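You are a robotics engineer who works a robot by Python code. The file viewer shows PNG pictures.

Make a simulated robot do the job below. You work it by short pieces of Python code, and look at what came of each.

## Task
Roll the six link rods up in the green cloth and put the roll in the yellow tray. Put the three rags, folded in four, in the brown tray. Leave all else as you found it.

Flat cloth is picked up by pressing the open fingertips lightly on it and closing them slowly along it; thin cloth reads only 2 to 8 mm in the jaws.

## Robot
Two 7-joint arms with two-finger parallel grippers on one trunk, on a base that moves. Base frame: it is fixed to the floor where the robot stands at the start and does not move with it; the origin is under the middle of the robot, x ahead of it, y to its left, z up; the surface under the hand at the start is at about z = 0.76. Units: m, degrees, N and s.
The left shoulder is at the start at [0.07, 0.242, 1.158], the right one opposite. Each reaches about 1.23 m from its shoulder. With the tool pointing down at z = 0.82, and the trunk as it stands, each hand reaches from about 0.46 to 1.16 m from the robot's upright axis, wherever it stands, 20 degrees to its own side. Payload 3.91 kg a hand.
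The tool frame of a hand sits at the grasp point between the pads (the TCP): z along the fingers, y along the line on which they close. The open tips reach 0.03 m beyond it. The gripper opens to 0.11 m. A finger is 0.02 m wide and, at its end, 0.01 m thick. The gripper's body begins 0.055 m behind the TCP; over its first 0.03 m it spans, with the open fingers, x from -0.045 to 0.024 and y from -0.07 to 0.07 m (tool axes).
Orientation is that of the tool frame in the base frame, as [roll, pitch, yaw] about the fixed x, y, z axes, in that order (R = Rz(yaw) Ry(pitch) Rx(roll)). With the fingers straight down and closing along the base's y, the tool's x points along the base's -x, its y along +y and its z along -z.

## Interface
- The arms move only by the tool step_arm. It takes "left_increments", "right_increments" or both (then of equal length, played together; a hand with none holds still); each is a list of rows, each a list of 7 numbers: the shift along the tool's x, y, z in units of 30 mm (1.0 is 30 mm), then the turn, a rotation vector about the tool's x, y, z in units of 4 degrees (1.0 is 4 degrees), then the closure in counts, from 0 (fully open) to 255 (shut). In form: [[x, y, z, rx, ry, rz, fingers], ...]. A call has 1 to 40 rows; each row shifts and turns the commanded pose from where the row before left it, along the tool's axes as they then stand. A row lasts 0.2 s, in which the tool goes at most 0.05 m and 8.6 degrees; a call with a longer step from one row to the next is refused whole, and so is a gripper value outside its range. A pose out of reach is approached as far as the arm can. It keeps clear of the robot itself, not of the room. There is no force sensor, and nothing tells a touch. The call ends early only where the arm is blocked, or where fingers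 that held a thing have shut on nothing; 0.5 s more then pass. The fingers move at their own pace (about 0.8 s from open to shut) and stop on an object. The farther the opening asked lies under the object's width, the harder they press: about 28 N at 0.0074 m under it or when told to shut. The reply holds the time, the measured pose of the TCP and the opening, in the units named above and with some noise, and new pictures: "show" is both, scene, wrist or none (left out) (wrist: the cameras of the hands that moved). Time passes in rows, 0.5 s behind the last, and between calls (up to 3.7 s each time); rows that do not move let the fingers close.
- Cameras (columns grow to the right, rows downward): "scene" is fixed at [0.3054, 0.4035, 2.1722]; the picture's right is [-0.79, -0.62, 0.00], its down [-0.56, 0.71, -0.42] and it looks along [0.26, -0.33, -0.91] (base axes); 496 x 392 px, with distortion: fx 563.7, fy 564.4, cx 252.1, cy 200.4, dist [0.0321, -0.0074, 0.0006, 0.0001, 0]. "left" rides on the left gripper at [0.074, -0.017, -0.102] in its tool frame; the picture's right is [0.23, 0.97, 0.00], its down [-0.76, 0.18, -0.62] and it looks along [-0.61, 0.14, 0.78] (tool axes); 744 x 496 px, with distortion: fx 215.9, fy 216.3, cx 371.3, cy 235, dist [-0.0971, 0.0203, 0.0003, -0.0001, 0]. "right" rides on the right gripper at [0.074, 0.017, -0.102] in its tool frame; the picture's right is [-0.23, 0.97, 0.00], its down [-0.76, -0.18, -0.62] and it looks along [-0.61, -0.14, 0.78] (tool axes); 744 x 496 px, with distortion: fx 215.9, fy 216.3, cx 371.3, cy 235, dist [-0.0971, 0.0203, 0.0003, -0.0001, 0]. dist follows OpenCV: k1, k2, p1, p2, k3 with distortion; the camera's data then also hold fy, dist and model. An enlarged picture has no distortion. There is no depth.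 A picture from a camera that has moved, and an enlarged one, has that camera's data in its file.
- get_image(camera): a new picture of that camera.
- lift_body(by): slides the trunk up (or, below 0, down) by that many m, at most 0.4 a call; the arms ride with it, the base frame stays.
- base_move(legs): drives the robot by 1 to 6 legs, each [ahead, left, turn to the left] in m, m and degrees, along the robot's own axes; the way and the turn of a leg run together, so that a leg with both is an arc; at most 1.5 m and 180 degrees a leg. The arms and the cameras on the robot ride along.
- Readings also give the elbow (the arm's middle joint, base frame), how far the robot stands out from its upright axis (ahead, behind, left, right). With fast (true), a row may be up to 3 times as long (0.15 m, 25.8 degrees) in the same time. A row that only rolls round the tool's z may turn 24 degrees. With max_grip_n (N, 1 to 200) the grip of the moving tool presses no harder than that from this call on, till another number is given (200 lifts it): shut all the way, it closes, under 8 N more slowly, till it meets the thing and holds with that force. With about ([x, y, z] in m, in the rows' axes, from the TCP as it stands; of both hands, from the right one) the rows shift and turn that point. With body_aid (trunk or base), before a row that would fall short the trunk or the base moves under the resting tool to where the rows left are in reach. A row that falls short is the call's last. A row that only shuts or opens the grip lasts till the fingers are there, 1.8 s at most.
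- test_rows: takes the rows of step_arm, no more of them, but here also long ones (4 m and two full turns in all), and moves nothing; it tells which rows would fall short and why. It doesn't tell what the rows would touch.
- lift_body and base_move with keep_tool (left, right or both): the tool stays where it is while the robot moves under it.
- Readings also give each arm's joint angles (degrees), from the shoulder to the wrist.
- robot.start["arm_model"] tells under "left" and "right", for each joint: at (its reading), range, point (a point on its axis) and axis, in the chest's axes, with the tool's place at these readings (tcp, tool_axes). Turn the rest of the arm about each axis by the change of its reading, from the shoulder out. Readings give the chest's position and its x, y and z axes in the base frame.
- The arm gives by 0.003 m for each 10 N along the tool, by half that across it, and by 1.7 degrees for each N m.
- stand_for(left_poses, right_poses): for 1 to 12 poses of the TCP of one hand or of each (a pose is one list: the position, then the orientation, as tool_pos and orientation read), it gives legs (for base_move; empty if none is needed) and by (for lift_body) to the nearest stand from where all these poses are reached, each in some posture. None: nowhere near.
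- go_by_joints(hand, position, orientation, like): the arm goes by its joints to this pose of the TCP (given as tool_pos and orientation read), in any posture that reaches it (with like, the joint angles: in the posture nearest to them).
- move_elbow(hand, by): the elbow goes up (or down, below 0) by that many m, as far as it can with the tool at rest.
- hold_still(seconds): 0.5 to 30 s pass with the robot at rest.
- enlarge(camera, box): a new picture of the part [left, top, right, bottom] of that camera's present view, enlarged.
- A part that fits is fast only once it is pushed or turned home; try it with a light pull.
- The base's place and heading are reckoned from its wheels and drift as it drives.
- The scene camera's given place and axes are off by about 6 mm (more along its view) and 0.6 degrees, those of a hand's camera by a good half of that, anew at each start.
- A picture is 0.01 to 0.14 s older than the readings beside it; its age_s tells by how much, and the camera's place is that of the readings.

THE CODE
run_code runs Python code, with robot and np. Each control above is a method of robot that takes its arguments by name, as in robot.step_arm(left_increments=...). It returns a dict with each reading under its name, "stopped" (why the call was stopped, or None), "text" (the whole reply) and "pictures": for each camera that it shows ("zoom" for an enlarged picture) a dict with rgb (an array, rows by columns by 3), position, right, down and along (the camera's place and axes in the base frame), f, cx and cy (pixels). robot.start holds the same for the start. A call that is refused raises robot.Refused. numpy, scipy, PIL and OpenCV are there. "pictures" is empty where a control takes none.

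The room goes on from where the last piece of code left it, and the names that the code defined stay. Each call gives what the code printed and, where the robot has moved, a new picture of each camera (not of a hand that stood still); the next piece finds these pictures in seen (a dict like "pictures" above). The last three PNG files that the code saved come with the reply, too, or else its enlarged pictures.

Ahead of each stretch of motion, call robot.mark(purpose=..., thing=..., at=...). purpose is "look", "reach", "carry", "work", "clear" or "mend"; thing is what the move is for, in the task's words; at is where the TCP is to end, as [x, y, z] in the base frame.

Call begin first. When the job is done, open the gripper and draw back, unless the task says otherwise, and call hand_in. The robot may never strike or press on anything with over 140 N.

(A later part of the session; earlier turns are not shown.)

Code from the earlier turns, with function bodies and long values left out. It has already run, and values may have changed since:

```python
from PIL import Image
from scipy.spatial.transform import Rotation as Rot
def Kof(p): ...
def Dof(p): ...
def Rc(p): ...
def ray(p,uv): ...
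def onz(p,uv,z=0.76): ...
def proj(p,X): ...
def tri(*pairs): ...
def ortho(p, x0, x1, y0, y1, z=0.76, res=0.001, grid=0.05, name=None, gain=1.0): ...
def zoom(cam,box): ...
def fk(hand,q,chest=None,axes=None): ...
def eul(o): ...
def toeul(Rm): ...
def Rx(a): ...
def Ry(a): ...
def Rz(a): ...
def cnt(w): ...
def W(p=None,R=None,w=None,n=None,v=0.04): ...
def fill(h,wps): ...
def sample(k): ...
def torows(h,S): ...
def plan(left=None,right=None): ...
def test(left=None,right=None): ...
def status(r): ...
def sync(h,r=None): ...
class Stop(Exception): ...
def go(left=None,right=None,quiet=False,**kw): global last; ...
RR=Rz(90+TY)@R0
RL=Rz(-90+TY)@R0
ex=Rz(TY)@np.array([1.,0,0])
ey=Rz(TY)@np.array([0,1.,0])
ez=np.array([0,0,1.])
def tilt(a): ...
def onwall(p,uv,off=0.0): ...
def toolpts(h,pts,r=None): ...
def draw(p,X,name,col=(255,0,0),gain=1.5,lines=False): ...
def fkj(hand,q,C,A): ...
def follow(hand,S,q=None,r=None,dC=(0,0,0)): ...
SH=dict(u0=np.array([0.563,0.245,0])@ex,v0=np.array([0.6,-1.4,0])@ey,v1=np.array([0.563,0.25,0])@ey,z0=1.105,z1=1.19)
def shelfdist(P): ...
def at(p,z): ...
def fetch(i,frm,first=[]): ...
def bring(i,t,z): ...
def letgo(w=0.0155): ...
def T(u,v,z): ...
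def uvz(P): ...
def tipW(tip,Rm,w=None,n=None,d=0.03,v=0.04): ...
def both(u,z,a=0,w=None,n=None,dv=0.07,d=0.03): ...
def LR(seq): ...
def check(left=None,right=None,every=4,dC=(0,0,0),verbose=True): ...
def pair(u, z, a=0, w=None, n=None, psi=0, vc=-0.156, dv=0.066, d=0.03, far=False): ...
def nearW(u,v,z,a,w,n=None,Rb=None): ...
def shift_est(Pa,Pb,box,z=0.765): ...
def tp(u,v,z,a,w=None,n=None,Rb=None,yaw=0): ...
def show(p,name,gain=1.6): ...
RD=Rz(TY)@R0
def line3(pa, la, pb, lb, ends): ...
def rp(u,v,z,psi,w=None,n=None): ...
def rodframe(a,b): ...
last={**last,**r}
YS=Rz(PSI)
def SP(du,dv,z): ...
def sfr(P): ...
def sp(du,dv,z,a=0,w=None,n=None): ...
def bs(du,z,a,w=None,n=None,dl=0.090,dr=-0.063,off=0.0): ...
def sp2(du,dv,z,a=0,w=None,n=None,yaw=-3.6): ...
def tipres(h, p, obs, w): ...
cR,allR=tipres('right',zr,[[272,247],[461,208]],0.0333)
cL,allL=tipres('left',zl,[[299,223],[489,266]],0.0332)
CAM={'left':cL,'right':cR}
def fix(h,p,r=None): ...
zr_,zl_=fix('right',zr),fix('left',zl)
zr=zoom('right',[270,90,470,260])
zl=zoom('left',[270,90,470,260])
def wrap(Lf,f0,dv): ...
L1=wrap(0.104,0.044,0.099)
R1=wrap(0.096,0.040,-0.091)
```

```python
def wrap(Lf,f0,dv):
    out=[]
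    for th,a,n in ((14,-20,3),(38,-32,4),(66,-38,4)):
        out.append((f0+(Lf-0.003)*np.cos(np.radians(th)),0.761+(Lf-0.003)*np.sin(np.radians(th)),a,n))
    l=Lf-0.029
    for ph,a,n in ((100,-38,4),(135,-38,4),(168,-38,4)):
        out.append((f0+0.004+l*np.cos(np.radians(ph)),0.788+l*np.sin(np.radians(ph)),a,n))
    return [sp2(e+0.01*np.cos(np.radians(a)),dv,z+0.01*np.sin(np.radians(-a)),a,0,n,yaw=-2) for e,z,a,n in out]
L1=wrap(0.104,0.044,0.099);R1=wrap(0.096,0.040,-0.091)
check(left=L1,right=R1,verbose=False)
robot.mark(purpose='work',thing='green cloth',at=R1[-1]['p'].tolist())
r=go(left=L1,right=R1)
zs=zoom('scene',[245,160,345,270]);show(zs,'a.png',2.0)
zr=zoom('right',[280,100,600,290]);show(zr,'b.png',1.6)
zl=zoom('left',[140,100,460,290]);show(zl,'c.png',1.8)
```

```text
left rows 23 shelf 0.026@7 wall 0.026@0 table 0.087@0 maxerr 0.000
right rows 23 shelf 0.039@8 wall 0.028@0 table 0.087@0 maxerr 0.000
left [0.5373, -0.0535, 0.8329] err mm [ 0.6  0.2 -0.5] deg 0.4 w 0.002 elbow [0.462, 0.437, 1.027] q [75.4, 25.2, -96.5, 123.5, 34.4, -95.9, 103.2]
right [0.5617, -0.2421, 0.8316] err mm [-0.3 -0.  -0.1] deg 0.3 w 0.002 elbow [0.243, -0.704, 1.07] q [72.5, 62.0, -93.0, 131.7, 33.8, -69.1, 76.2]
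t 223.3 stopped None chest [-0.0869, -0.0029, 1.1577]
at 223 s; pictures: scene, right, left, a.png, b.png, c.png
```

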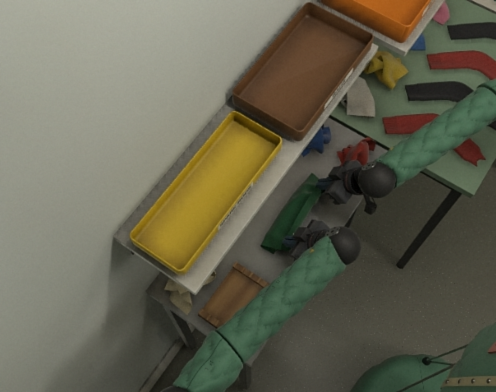

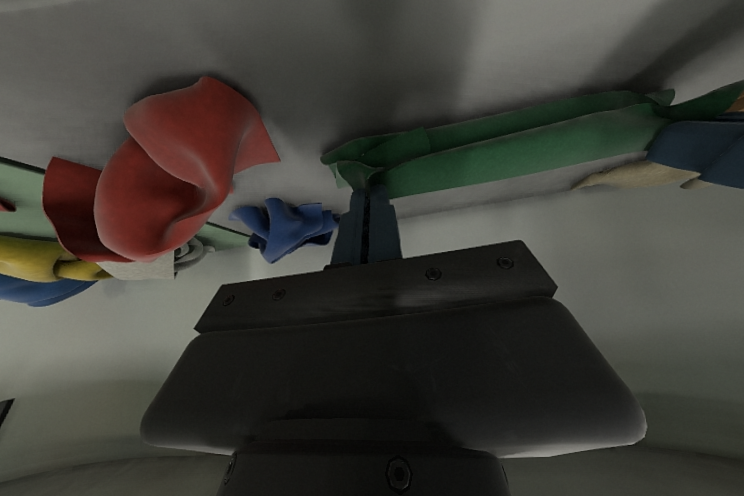

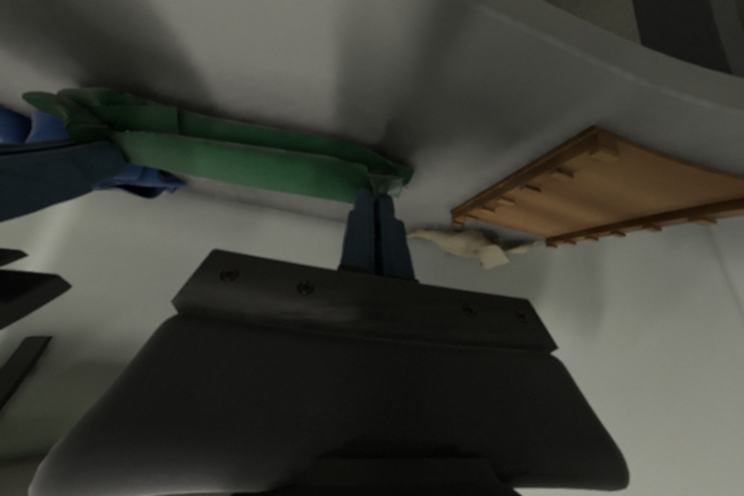

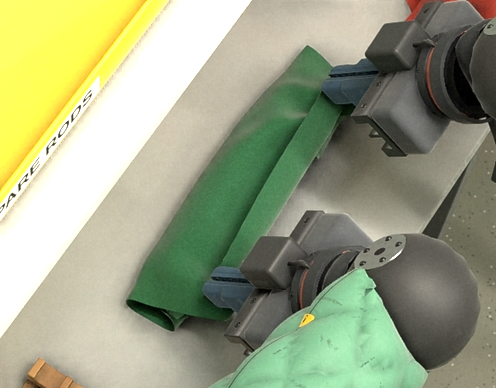

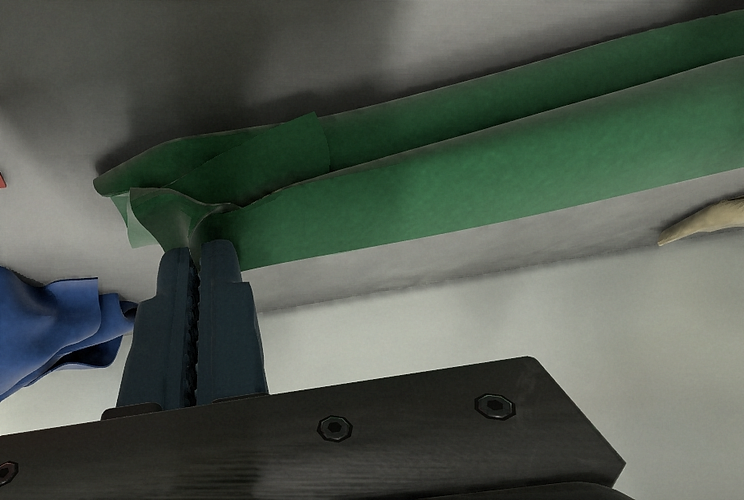

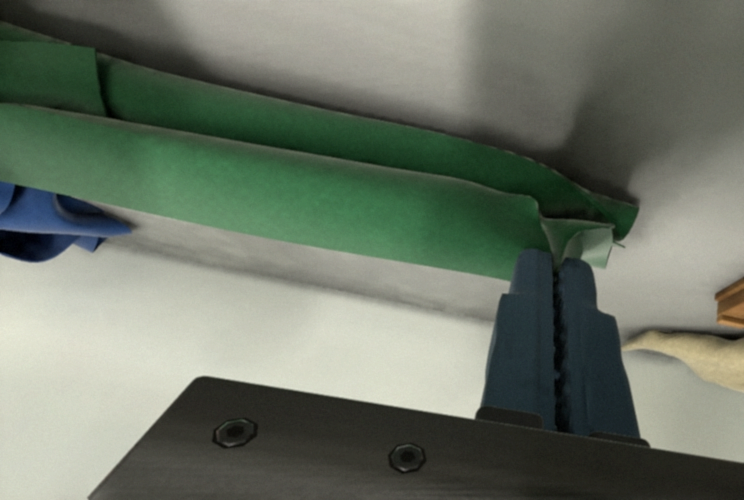

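```python
def e2(e,dv,z,a,w,n): return sp2(e+0.01*np.cos(np.radians(a)),dv,z+0.01*np.sin(np.radians(-a)),a,w,n,yaw=-2)
L1=[e2(-0.040,0.099,0.786,-40,0,3),e2(-0.046,0.099,0.771,-42,0,3)]
R1=[e2(-0.036,-0.091,0.786,-40,0,3),e2(-0.042,-0.091,0.771,-42,0,3)]
r=go(left=L1,right=R1,quiet=True)
zs=zoom('scene',[245,160,345,270]);show(zs,'a.png',2.0)
L1=[e2(-0.046,0.114,0.772,-42,0.034,4),e2(-0.062,0.116,0.795,-36,0.036,3),e2(-0.055,0.11,0.825,-20,0.05,4)]
R1=[e2(-0.042,-0.106,0.772,-42,0.034,4),e2(-0.058,-0.108,0.795,-36,0.036,3),e2(-0.05,-0.10,0.825,-20,0.05,4)]
check(left=L1,right=R1,verbose=False)
r=go(left=L1,right=R1)
zs=zoom('scene',[245,160,345,270]);show(zs,'b.png',2.0)
zr=zoom('right',[280,130,620,290]);show(zr,'c.png',1.6)
```

```text
left rows 11 shelf 0.076@10 wall 0.235@10 table 0.065@0 maxerr 0.000
right rows 11 shelf 0.084@10 wall 0.221@10 table 0.065@0 maxerr 0.000
left [0.5164, -0.045, 0.8558] err mm [ 0.7  0.3 -0.8] deg 0.3 w 0.0502 elbow [0.457, 0.453, 1.032] q [75.4, 26.9, -89.5, 123.0, 55.3, -95.3, 98.9]
right [0.5445, -0.2536, 0.8565] err mm [ 0.  -0.2 -0.1] deg 0.4 w 0.0502 elbow [0.251, -0.704, 1.101] q [78.8, 62.0, -92.3, 129.7, 59.0, -75.3, 67.3]
t 227.7 stopped None chest [-0.0863, -0.0025, 1.1569]
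at 228 s; pictures: scene, right, left, a.png, b.png, c.png
```

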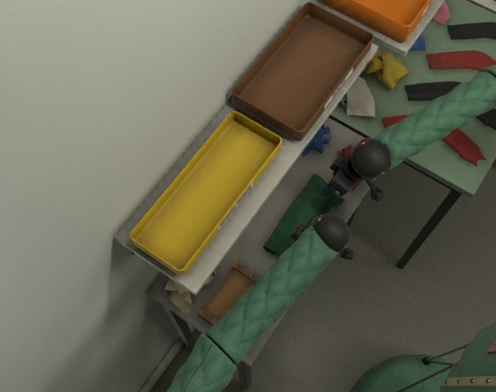

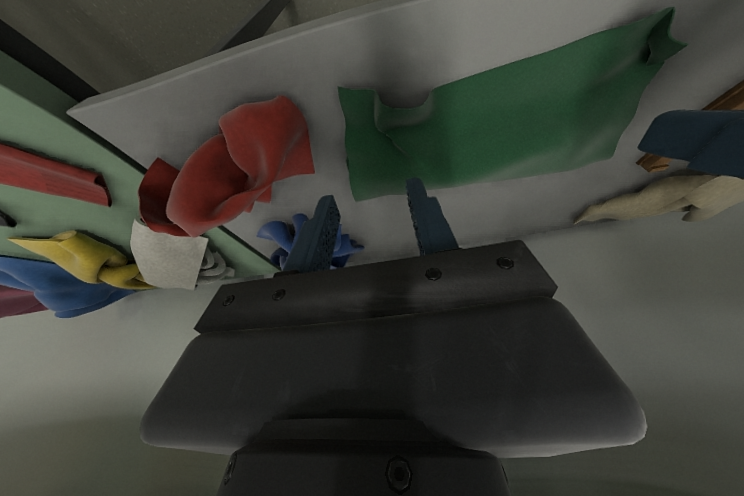

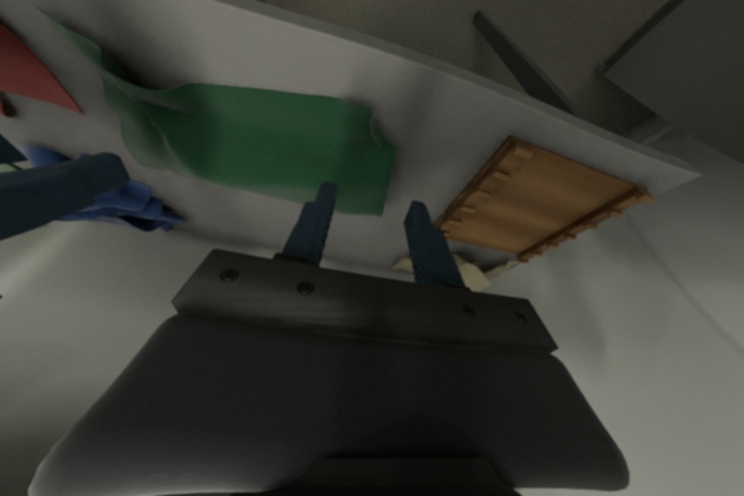

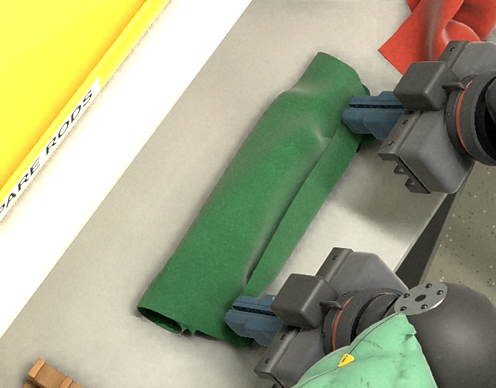

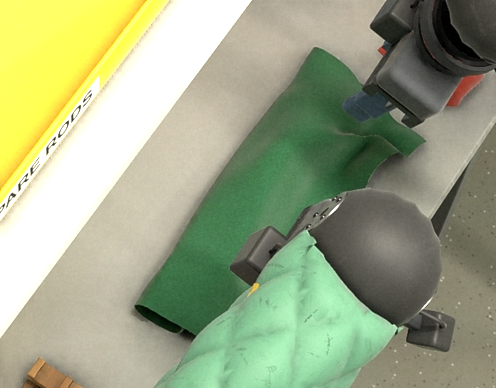

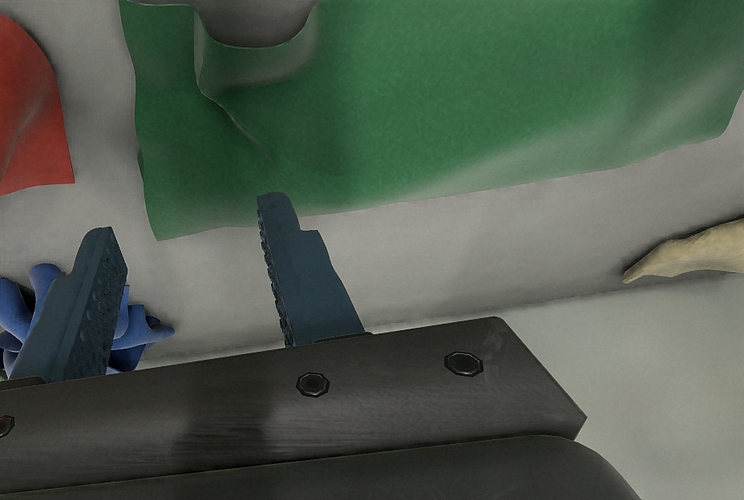

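```python
def pr(du,z,a=0,w=None,n=None,dv=0.066,dc=-0.002,psi=0):
    Y=YS@Rz(psi);C=SP(du,dc,z)
    return tipW(C+dv*(Y@ey),Y@tilt(a)@RL,w,n),tipW(C-dv*(Y@ey),Y@tilt(a)@RR,w,n)
robot.mark(purpose='reach',thing='roll',at=SP(0.012,-0.068,0.793).tolist())
sync('left');sync('right')
m1=(tipW(SP(-0.025,0.105,0.825),YS@tilt(-10)@Rz(-55)@RD,0.07,8),tipW(SP(-0.025,-0.105,0.825),YS@tilt(-10)@Rz(55)@RD,0.07,8))
seq=[m1,pr(0.012,0.815,0,0.085,6,dv=0.068)]
check(**LR(seq),verbose=False);test(**LR(seq))
r=go(**LR(seq))
PL=fix('left',robot.get_image(camera='left')['pictures']['left']);PR=fix('right',robot.get_image(camera='right')['pictures']['right'])
zr=zoom('right',[230,40,500,290]);show(zr,'a.png',1.8)
zl=zoom('left',[250,40,520,290]);show(zl,'b.png',2.0)
a=ortho(PL,0.48,0.68,-0.16,0.02,z=0.775,res=0.0004,gain=2.2,grid=0.02);b=ortho(PR,0.48,0.68,-0.32,-0.14,z=0.775,res=0.0004,gain=1.8,grid=0.02)
Image.fromarray(np.hstack([a,b])).save('c.png')
```

```text
left rows 14 shelf -0.002@13 wall 0.121@13 table 0.136@4 maxerr 0.000
right rows 14 shelf 0.014@13 wall 0.114@13 table 0.136@5 maxerr 0.000
14 rows: every row is in reach
left [0.5884, -0.0816, 0.8448] err mm [ 0.2  0.1 -0.2] deg 0.4 w 0.0852 elbow [0.485, 0.41, 1.089] q [82.6, 22.2, -93.9, 104.8, 81.5, -85.2, -0.2]
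right [0.6038, -0.217, 0.8446] err mm [ 0.2 -0.2 -0.4] deg 0.3 w 0.0852 elbow [0.342, -0.639, 1.131] q [86.9, 50.6, -99.1, 113.8, 82.8, -80.3, -32.8]
t 231.0 stopped None chest [-0.0845, -0.0026, 1.1564]
at 231 s; pictures: scene, right, left, a.png, b.png, c.png
```

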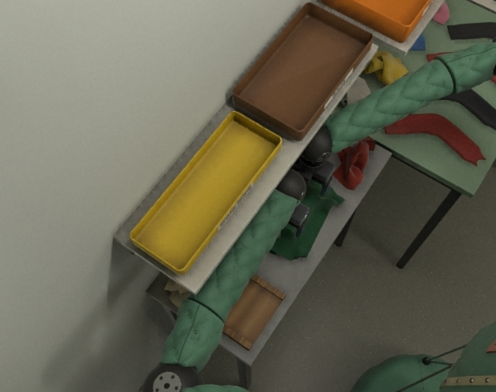

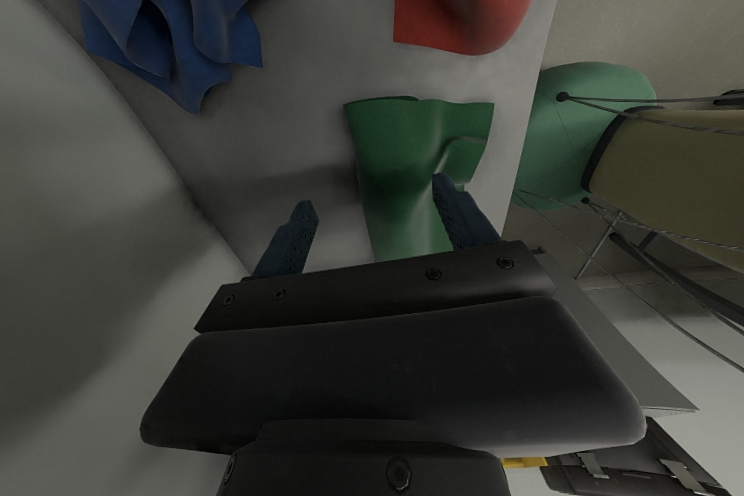

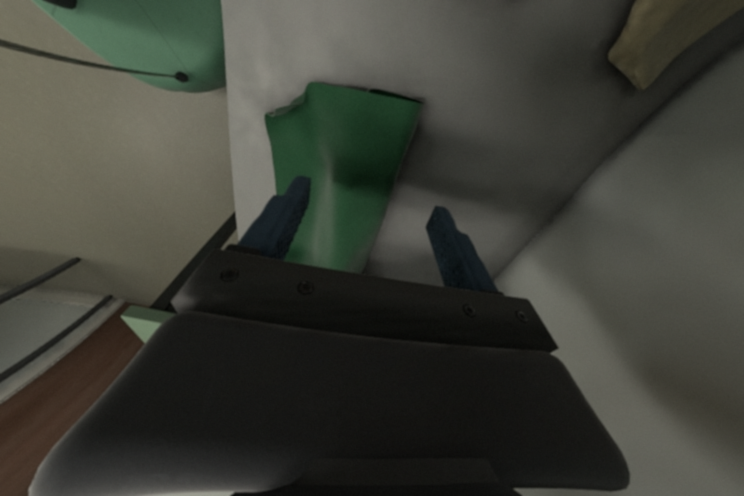

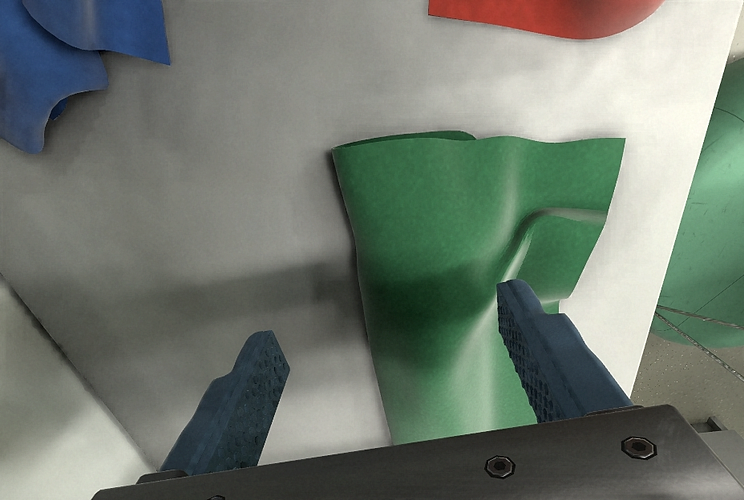

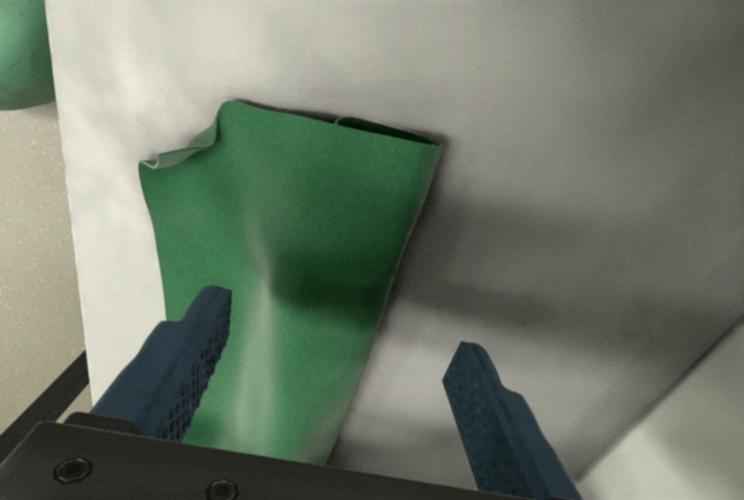

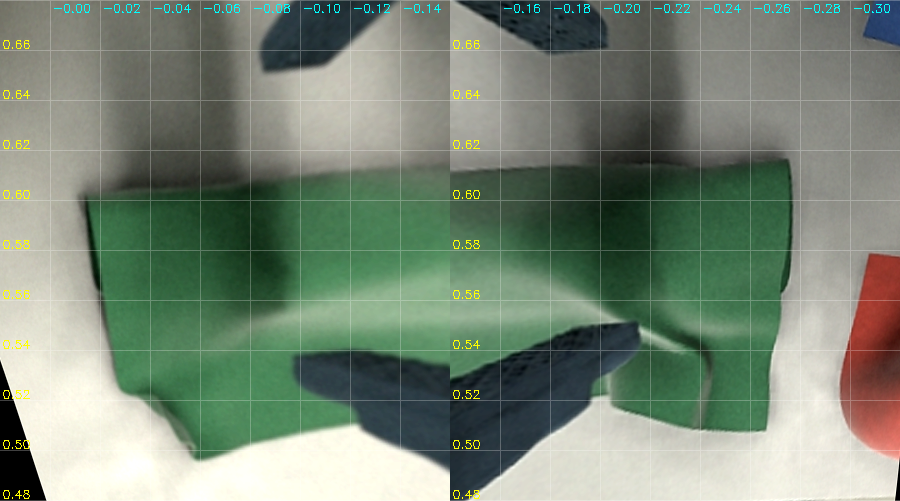

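```python
def clear(S,dC=(0,0,0)):
    res={}
    for h,s in S.items():
        o=follow(h,s,dC=dC);cl=[];wl=[];lo=[]
        for (q,el,wr,e),(p,Rm,w) in zip(o,s):
            F=el+np.linspace(0,1,12)[:,None]*(wr-el);rad=np.linspace(0.06,0.047,12)
            body=p+np.array([[x,y,zz] for x in (-0.045,0.024) for y in (-0.07,0,0.07) for zz in (-0.055,-0.09,-0.12)]+[[0.095,y,-0.102] for y in (-0.035,0.035)])@Rm.T
            cl.append(min(min(shelfdist(F)-rad),min(shelfdist(body))));wl.append(min(0.776-max(F@ex+rad),0.776-max(body@ex)))
            ov=np.vstack([F-ez*rad[:,None],body]);ov=ov[(ov@ex>0.45)&(ov@ey<0.23)];lo.append(min(ov[:,2])-0.76 if len(ov) else 9)
        res[h]=(min(cl[1:] or cl),min(wl),min(lo),max(x[3] for x in o),cl[0])
    return res
_go=go
def go(left=None,right=None,quiet=False,force=False,**kw):
    res=clear(plan(left,right))
    bad=[h for h,(a,b,c,e,c0) in res.items() if (a<0.006 and a<c0-0.001) or b<0.006 or c<0.004]
    if bad or not quiet: print('clearance (shelf,wall,table,ik)',{h:np.round(v[:4],3).tolist() for h,v in res.items()})
    if bad and not force: raise Stop('clearance')
    return _go(left,right,quiet,**kw)
def rl(u,z,a=0,w=None,n=None,vc=-0.1804,dv=0.071,psi=0):
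    Y=Rz(psi);C=T(u,vc,z)
    return tipW(C+dv*(Y@ey),Y@tilt(a)@RL,w,n),tipW(C-dv*(Y@ey),Y@tilt(a)@RR,w,n)
sync('left');sync('right')
r=go(**LR([rl(0.5745,0.797,0,0.066,3),rl(0.5745,0.7635,0,0.066,4)]),quiet=True)
r=go(**LR([rl(0.5755,0.7635,0,0.028,6),rl(0.5755,0.7635,0,0.028,2)]),max_grip_n=15)
zr=zoom('right',[230,40,500,290]);show(zr,'a.png',1.8)
zl=zoom('left',[250,40,520,290]);show(zl,'b.png',2.0)
```

```text
clearance (shelf,wall,table,ik) {'left': [0.029, 0.13, 0.089, 0.0], 'right': [0.062, 0.131, 0.089, 0.0]}
left [0.5799, -0.0767, 0.7948] err mm [-0.8  0.4  1.3] deg 0.3 w 0.0364 elbow [0.48, 0.413, 1.066] q [80.2, 22.4, -96.6, 104.7, 77.7, -82.0, -3.0]
right [0.5878, -0.2188, 0.7941] err mm [-0.8  0.1  0.6] deg 0.5 w 0.0467 elbow [0.338, -0.64, 1.109] q [83.6, 50.7, -101.0, 114.0, 79.2, -77.2, -28.0]
t 237.0 stopped None chest [-0.0858, -0.0024, 1.1568]
at 237 s; pictures: scene, right, left, a.png, b.png
```

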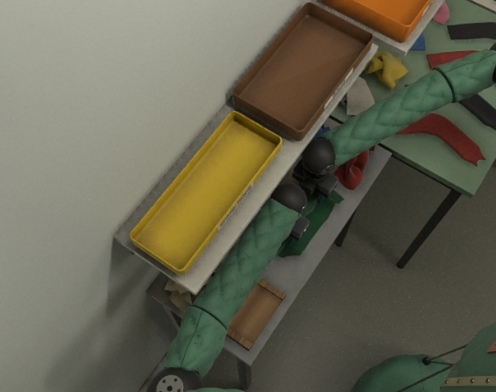

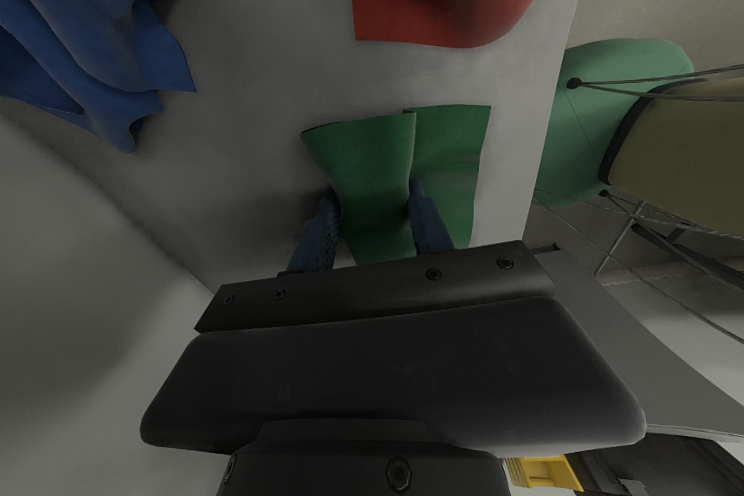

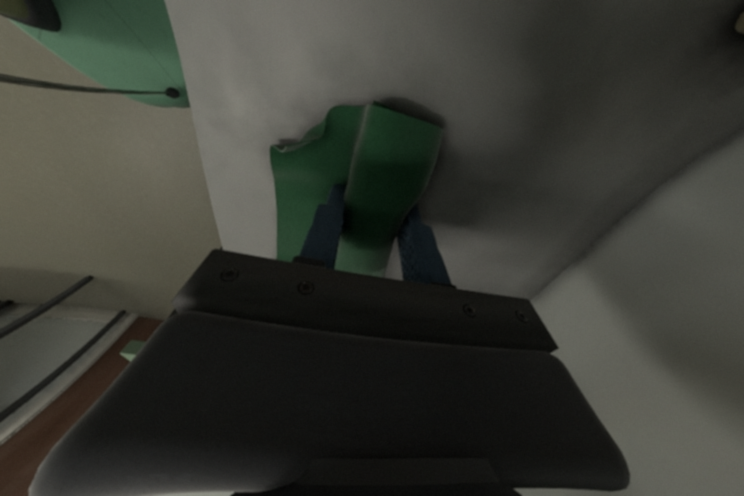

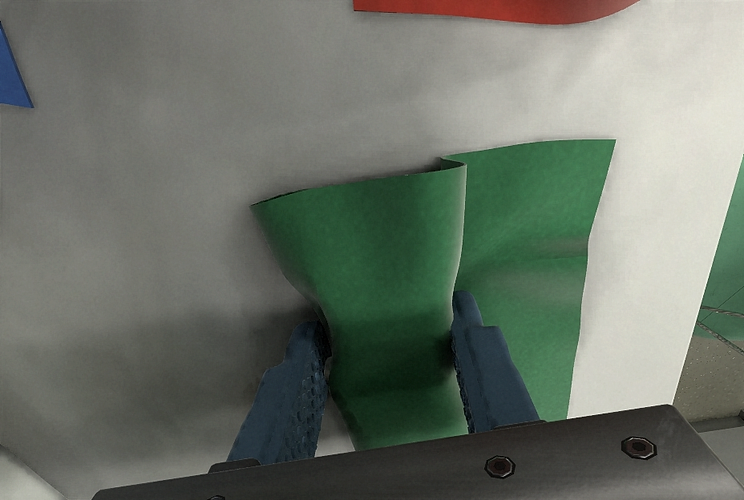

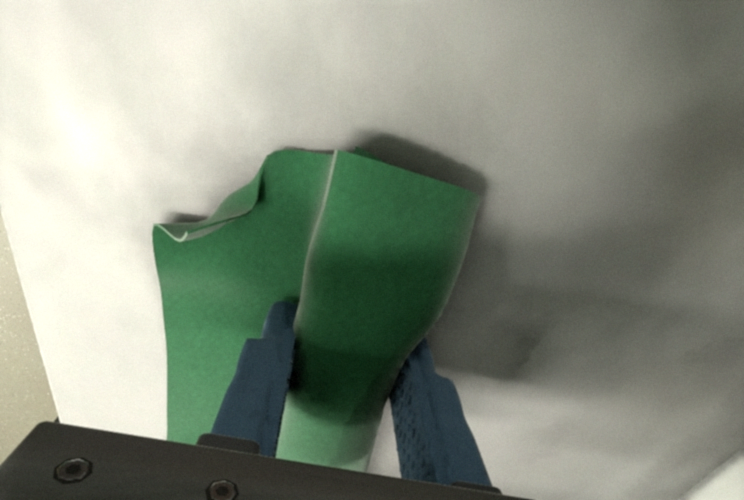

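```python
robot.mark(purpose='carry',thing='roll',at=T(0.665,-0.12,1.17).tolist())
r=go(**LR([rl(0.572,0.785,0,0.028,4),rl(0.54,0.812,0,0.028,4),rl(0.47,0.83,0,0.028,5)]))
zr=zoom('right',[230,40,500,290]);show(zr,'a.png',1.8)
zl=zoom('left',[250,40,520,290]);show(zl,'b.png',2.0)
for h in ('left','right'):
    t,Rt,pts,J=fkj(h,last[h+'_joint angles'],np.array(last['chest position']),np.array(last['chest axes']).T);print(h,uvz(pts[[3,4,5]]))
```

```text
clearance (shelf,wall,table,ik) {'left': [0.014, 0.131, 0.093, 0.0], 'right': [0.034, 0.131, 0.093, 0.0]}
left [0.4741, -0.0823, 0.8604] err mm [-1.3  0.7  0.4] deg 0.3 w 0.0359 elbow [0.482, 0.419, 1.093] q [82.9, 23.1, -94.8, 118.6, 79.9, -86.6, 9.5]
right [0.4819, -0.2242, 0.8603] err mm [-1.4  0.6  0.3] deg 0.5 w 0.0467 elbow [0.291, -0.681, 1.136] q [87.1, 57.6, -99.9, 129.5, 80.5, -81.7, -20.0]
t 240.4 stopped None chest [-0.0868, -0.003, 1.158]
left [[ 0.5054  0.3863  1.0937]
 [ 0.5155  0.2235  1.0772]
 [ 0.4599 -0.1107  1.0551]]
right [[ 0.2534 -0.701   1.1327]
 [ 0.3431 -0.5668  1.1038]
 [ 0.4614 -0.2524  1.0549]]
at 241 s; pictures: scene, right, left, a.png, b.png
```

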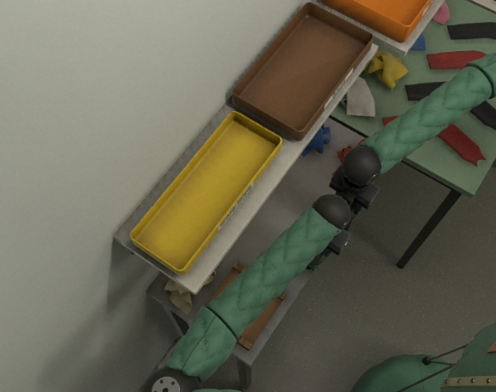

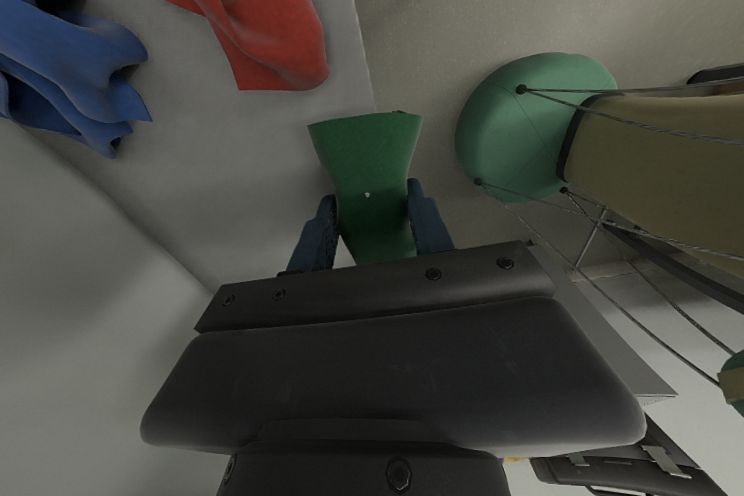

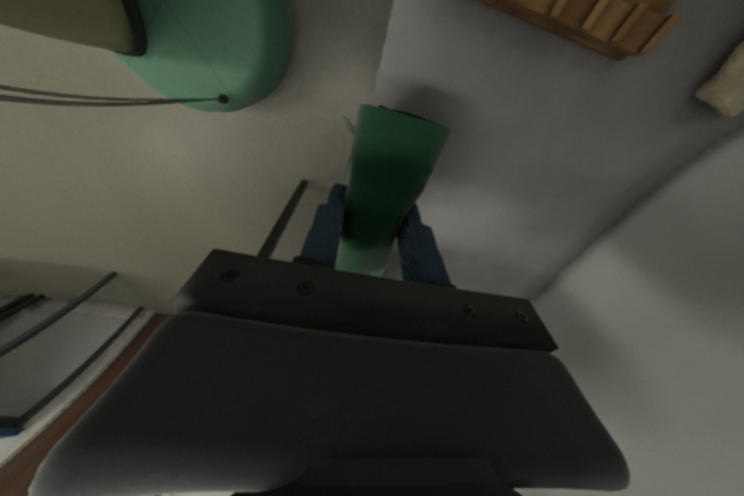

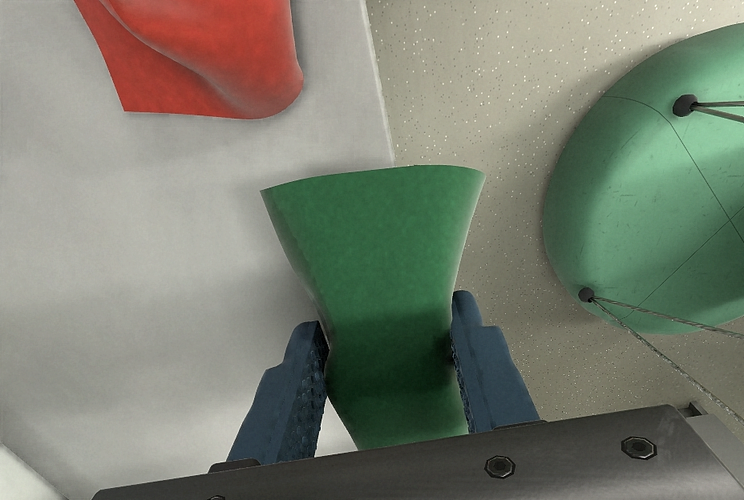

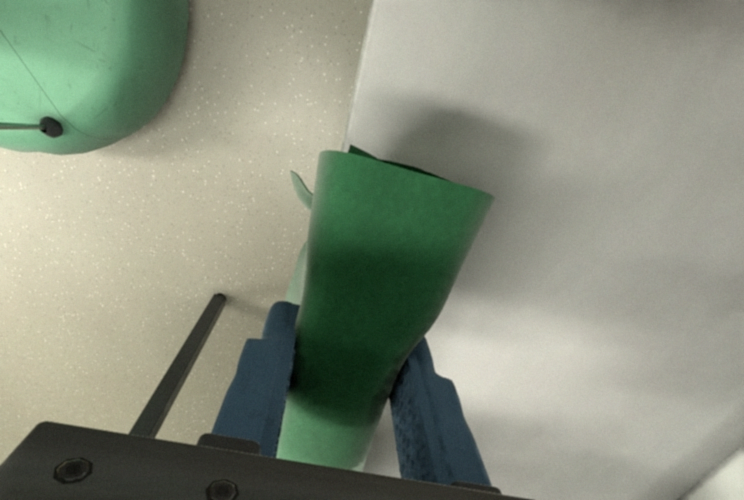

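```python
def armpts(pts):
    F=np.vstack([pts[3]+np.linspace(0,1,4)[:,None]*(pts[4]-pts[3]),pts[4]+np.linspace(0,1,9)[1:,None]*(pts[5]-pts[4])])
    return F,np.r_[np.linspace(0.06,0.056,4),np.linspace(0.055,0.046,8)]
def nullmove(h,dz):
    q=np.array(last[h+'_joint angles'],float);C=np.array(last['chest position']);A=np.array(last['chest axes']).T
    t0,R0_,p0,J=fkj(h,q,C,A)
    for i in range(400):
        t,Rt,pts,J=fkj(h,q,C,A);n=np.linalg.svd(J)[2][-1]
        d=fkj(h,q+n*0.1,C,A)[2][3,2]-pts[3,2]
        if (pts[3,2]-p0[3,2]-dz)*np.sign(dz)>=0: break
        e=np.r_[t0-t,Rot.from_matrix(R0_@Rt.T).as_rotvec()]
        q=q+n*0.5*np.sign(d*dz)+np.degrees(np.linalg.pinv(J)@e)
    return q,pts
for dz in (-0.1,-0.15,-0.2):
    q,pts=nullmove('left',dz);print(dz,q.round(0),uvz(pts[[3,4,5]]).round(3).tolist())
S=plan(**LR([rl(0.43,0.86,0,0.028,5)]))
for h in S:
    o=follow(h,S[h])[-1];t,Rt,pts,J=fkj(h,o[0],np.array(last['chest position']),np.array(last['chest axes']).T);print(h,o[0].round(0),uvz(pts[[3,4,5]]).round(3).tolist())
Sc=robot.get_image(camera='scene')['pictures']['scene']
for z in (1.14,1.16,1.18): print(z,uvz(onz(Sc,[[130,236],[180,273],[285,138],[234,110]],z)).round(3).tolist())
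```

```text
-0.1 [ 71.  23. -82. 119.  73. -99.   7.] [[0.483, 0.386, 0.994], [0.499, 0.223, 1.006], [0.46, -0.111, 1.055]]
-0.15 [  64.   22.  -76.  119.   70. -105.    5.] [[0.465, 0.377, 0.943], [0.487, 0.217, 0.97], [0.46, -0.111, 1.055]]
-0.2 [  58.   20.  -69.  119.   65. -111.    2.] [[0.443, 0.362, 0.892], [0.471, 0.206, 0.934], [0.46, -0.111, 1.055]]
left [ 84.  23. -93. 122.  82. -88.  13.] [[0.507, 0.385, 1.104], [0.507, 0.221, 1.093], [0.43, -0.109, 1.08]]
right [ 89.  59. -99. 134.  82. -83. -18.] [[0.239, -0.71, 1.142], [0.324, -0.572, 1.119], [0.43, -0.251, 1.08]]
1.14 [[0.75, 0.198, 1.14], [0.624, 0.201, 1.14], [0.625, -0.161, 1.14], [0.754, -0.156, 1.14]]
1.16 [[0.742, 0.201, 1.16], [0.618, 0.205, 1.16], [0.619, -0.15, 1.16], [0.746, -0.146, 1.16]]
1.18 [[0.734, 0.205, 1.18], [0.612, 0.208, 1.18], [0.613, -0.14, 1.18], [0.738, -0.135, 1.18]]
at 244 s; pictures: none, as the robot has not moved
```

```python
def clear(S,dC=(0,0,0)):
    res={};C=np.array(last['chest position'])+np.array(dC);A=np.array(last['chest axes']).T
    for h,s in S.items():
        o=follow(h,s,dC=dC);cl=[];wl=[];lo=[]
        for (q,el,wr,e),(p,Rm,w) in zip(o,s):
            F,rad=armpts(fkj(h,q,C,A)[2])
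            body=p+np.array([[x,y,zz] for x in (-0.045,0.024) for y in (-0.07,0,0.07) for zz in (-0.055,-0.09,-0.12)]+[[0.095,y,-0.102] for y in (-0.035,0.035)])@Rm.T
            cl.append(min(min(shelfdist(F)-rad),min(shelfdist(body))));wl.append(min(0.776-max(F@ex+rad),0.776-max(body@ex)))
            ov=np.vstack([F-ez*rad[:,None],body]);ov=ov[(ov@ex>0.45)&(ov@ey<0.23)];lo.append(min(ov[:,2])-0.76 if len(ov) else 9)
        res[h]=(min(cl[1:] or cl),min(wl),min(lo),max(x[3] for x in o),cl[0])
    return res
def maxu(h):
    F,rad=armpts(fkj(h,last[h+'_joint angles'],np.array(last['chest position']),np.array(last['chest axes']).T)[2])
    m=F@ey-rad<0.222;return float(np.max((F@ex+rad)[m]))
r=robot.move_elbow(hand='left',by=-0.18);last={**last,**r};print(r['left_elbow'],r['stopped'],maxu('left'),maxu('right'),r['left_width'],r['right_width'])
assert max(maxu('left'),maxu('right'))<0.55
r=robot.lift_body(by=0.33);last={**last,**r};print(r['text'])
sync('left');sync('right')
PL=fix('left',robot.get_image(camera='left')['pictures']['left']);PR=fix('right',robot.get_image(camera='right')['pictures']['right'])
show(PL,'a.png',1.2);show(PR,'b.png',1.2)
```

```text
[0.433, 0.399, 0.917] None 0.5360620577512063 0.5076049735801372 0.0355 0.035
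time: 254.8
left_tool_pos: [0.4755, -0.0838, 1.1892]
left_orientation: [179.9, -0.2, 93.3]
left_width: 0.0355
left_joint angles: [60.5, 20.6, -72.1, 118.7, 67.4, -108.2, 3.4]
left_elbow: [0.4309, 0.398, 1.243]
right_tool_pos: [0.4832, -0.2248, 1.1895]
right_orientation: [179.8, 0.0, -87.1]
right_width: 0.035
right_joint angles: [87.5, 57.6, -100.5, 129.8, 80.5, -81.3, -20.1]
right_elbow: [0.291, -0.681, 1.4681]
trunk travel left (down, up): [-0.934, 0.006]
robot x, y, heading: [-0.0928, 0.0003, -0.2]
stands out: [0.65, 0.27, 0.48, 0.77]
chest position: [-0.0837, -0.004, 1.4879]
chest axes: [[1.0, -0.003, -0.009], [0.003, 1.0, 0.0026], [0.009, -0.0026, 1.0]]
at 255 s; pictures: scene, right, left, a.png, b.png
```

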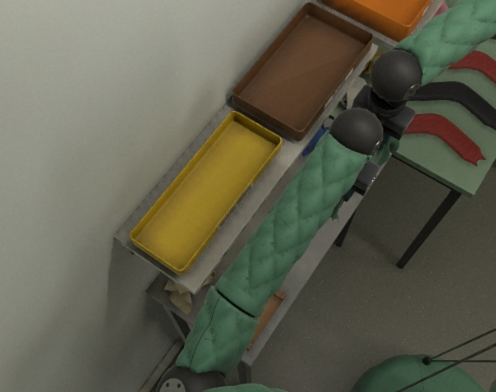

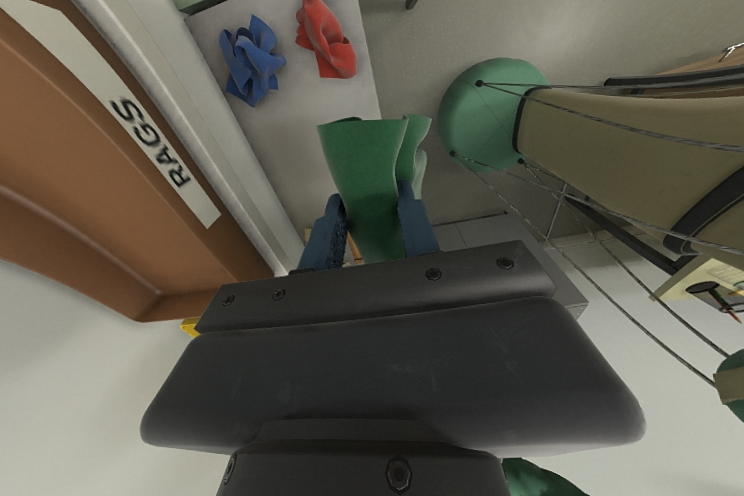

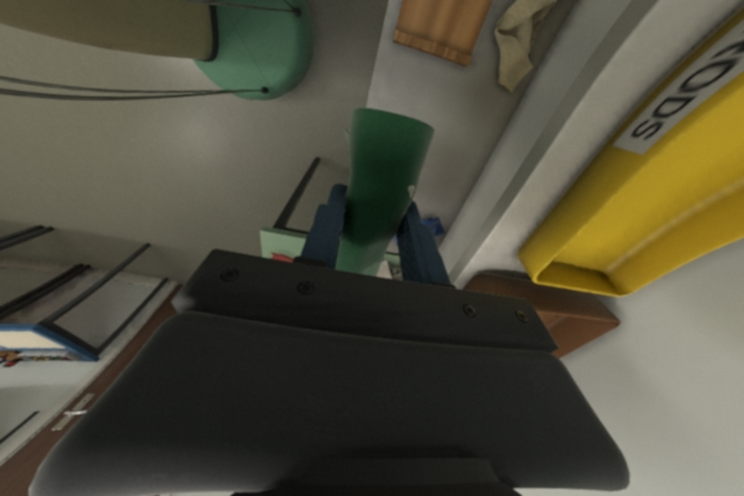

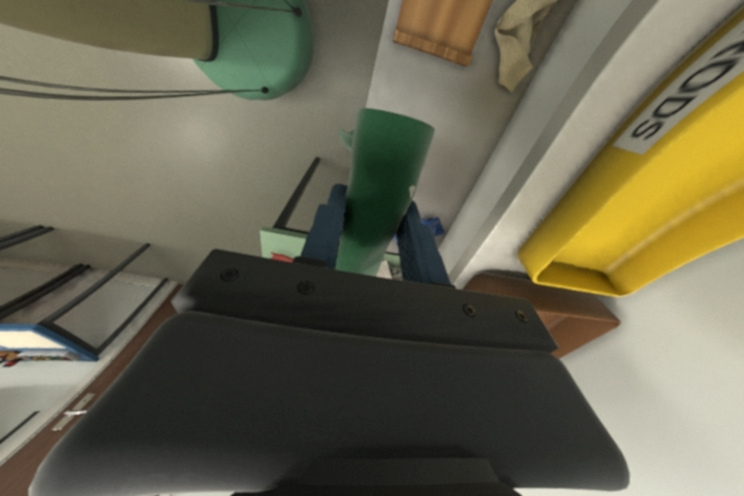

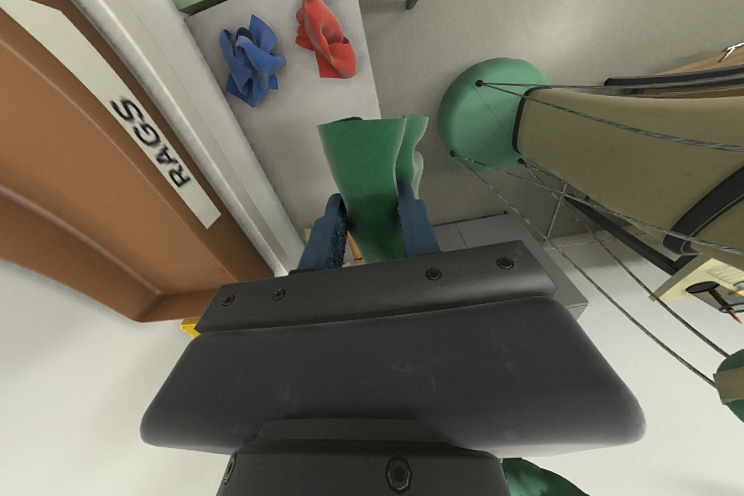

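```python
zl=fix('left',zoom('left',[440,150,700,370]));show(zl,'a.png',1.2)
zs=zoom('scene',[215,90,325,170]);show(zs,'b.png',1.5)
ZRAG_R=fix('right',zoom('right',[205,0,375,120]));ZRAG_L=fix('left',zoom('left',[470,0,590,110]))
show(ZRAG_R,'c.png',1.5)
```

```text
at 259 s; pictures: a.png, b.png, c.png
```

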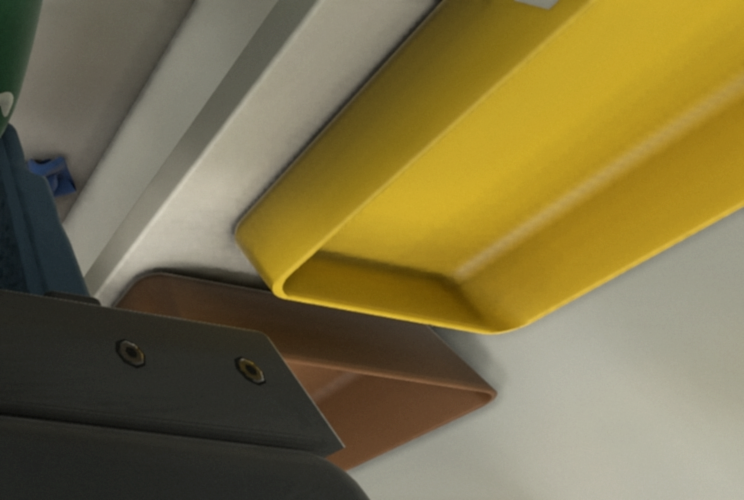

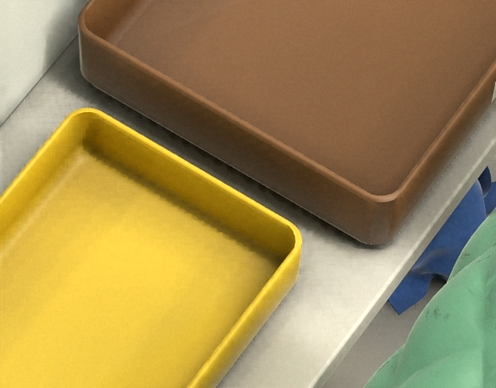

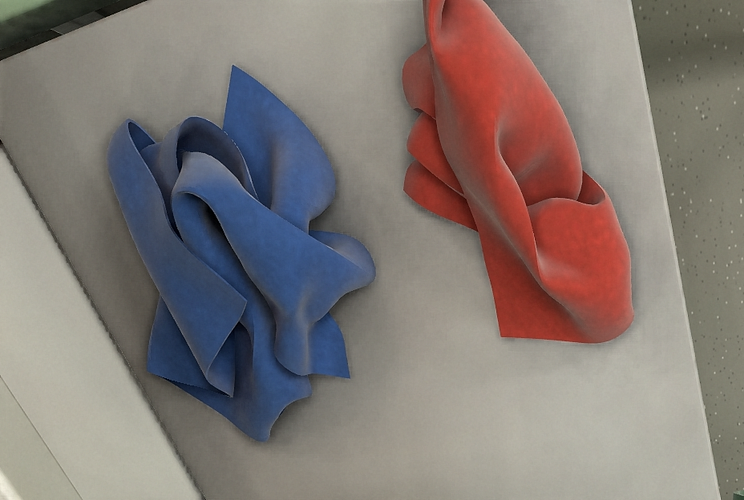

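```python
for n,a,b in (('y rim FR',[279,293],[298,234]),('y rim BR',[508,331],[86,111]),('y floor BR',[452,277],[86,150]),('brown rim BL',[494,395],[82,25]),('brown foot FL',[150,273],[378,245]),('y foot FR',[235,232],[297,280])):
    X,e=tri((zl,a),(zs,b));print(n,uvz(X),e)
print('shelf top edge',uvz(line3(zs,None,zl,[[100,290],[318,0]],[[315,385],[450,205]])))
X=line3(zs,None,zl,[[100,290],[318,0]],[[315,385],[450,205]]);u0=(X@ex).mean()
d=ray(zl,[[84,280],[278,0]]);o=zl['position'];print('lower edge',uvz(o+d*((u0-o@ex)/(d@ex))[:,None]))
```

```text
y rim FR [ 0.6176 -0.1348  1.1813] [0.0021, 0.0021]
y rim BR [ 0.7357 -0.1356  1.1789] [0.0029, 0.0029]
y floor BR [ 0.7345 -0.1325  1.1511] [0.003, 0.003]
brown rim BL [ 0.7613 -0.1693  1.1871] [0.0033, 0.0033]
brown foot FL [ 0.5929 -0.1651  1.1514] [0.0006, 0.0006]
y foot FR [ 0.613  -0.1298  1.1524] [0.0026, 0.0026]
shelf top edge [[ 0.5768 -0.0873  1.1507]
 [ 0.578  -0.2036  1.1484]]
lower edge [[ 0.5774 -0.1937  1.1354]
 [ 0.5774 -0.048   1.1356]]
at 259 s; pictures: none, as the robot has not moved
```

```python
SH['z0']=1.128;SH['z1']=1.19
seq=[rl(0.49,1.245,0,0.028,4,vc=-0.16),rl(0.60,1.265,-8,0.028,6,vc=-0.03),rl(0.69,1.25,-15,0.028,5,vc=0.033),rl(0.703,1.222,-15,0.028,3,vc=0.035)]
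test(**LR(seq))
r=go(**LR(seq))
zr=zoom('right',[230,40,520,290]);show(zr,'a.png',1.4)
zl=zoom('left',[230,40,520,290]);show(zl,'b.png',1.4)
zs=zoom('scene',[120,110,290,280]);show(zs,'c.png',1.4)
```

```text
18 rows: every row is in reach
clearance (shelf,wall,table,ik) {'left': [0.091, 0.027, 0.48, 0.0], 'right': [0.096, 0.027, 0.513, 0.0]}
left [0.6872, 0.1477, 1.2514] err mm [-1.   3.1  0.4] deg 0.3 w 0.0355 elbow [0.386, 0.583, 1.403] q [77.1, 43.0, -78.8, 110.1, 67.5, -89.5, -21.5]
right [0.6951, 0.0063, 1.2522] err mm [-1.1  3.4  1.2] deg 0.3 w 0.035 elbow [0.466, -0.467, 1.495] q [91.2, 28.2, -96.3, 103.5, 74.3, -79.7, -15.8]
t 267.1 stopped None chest [-0.0807, 0.0016, 1.4887]
at 268 s; pictures: scene, right, left, a.png, b.png, c.png
```

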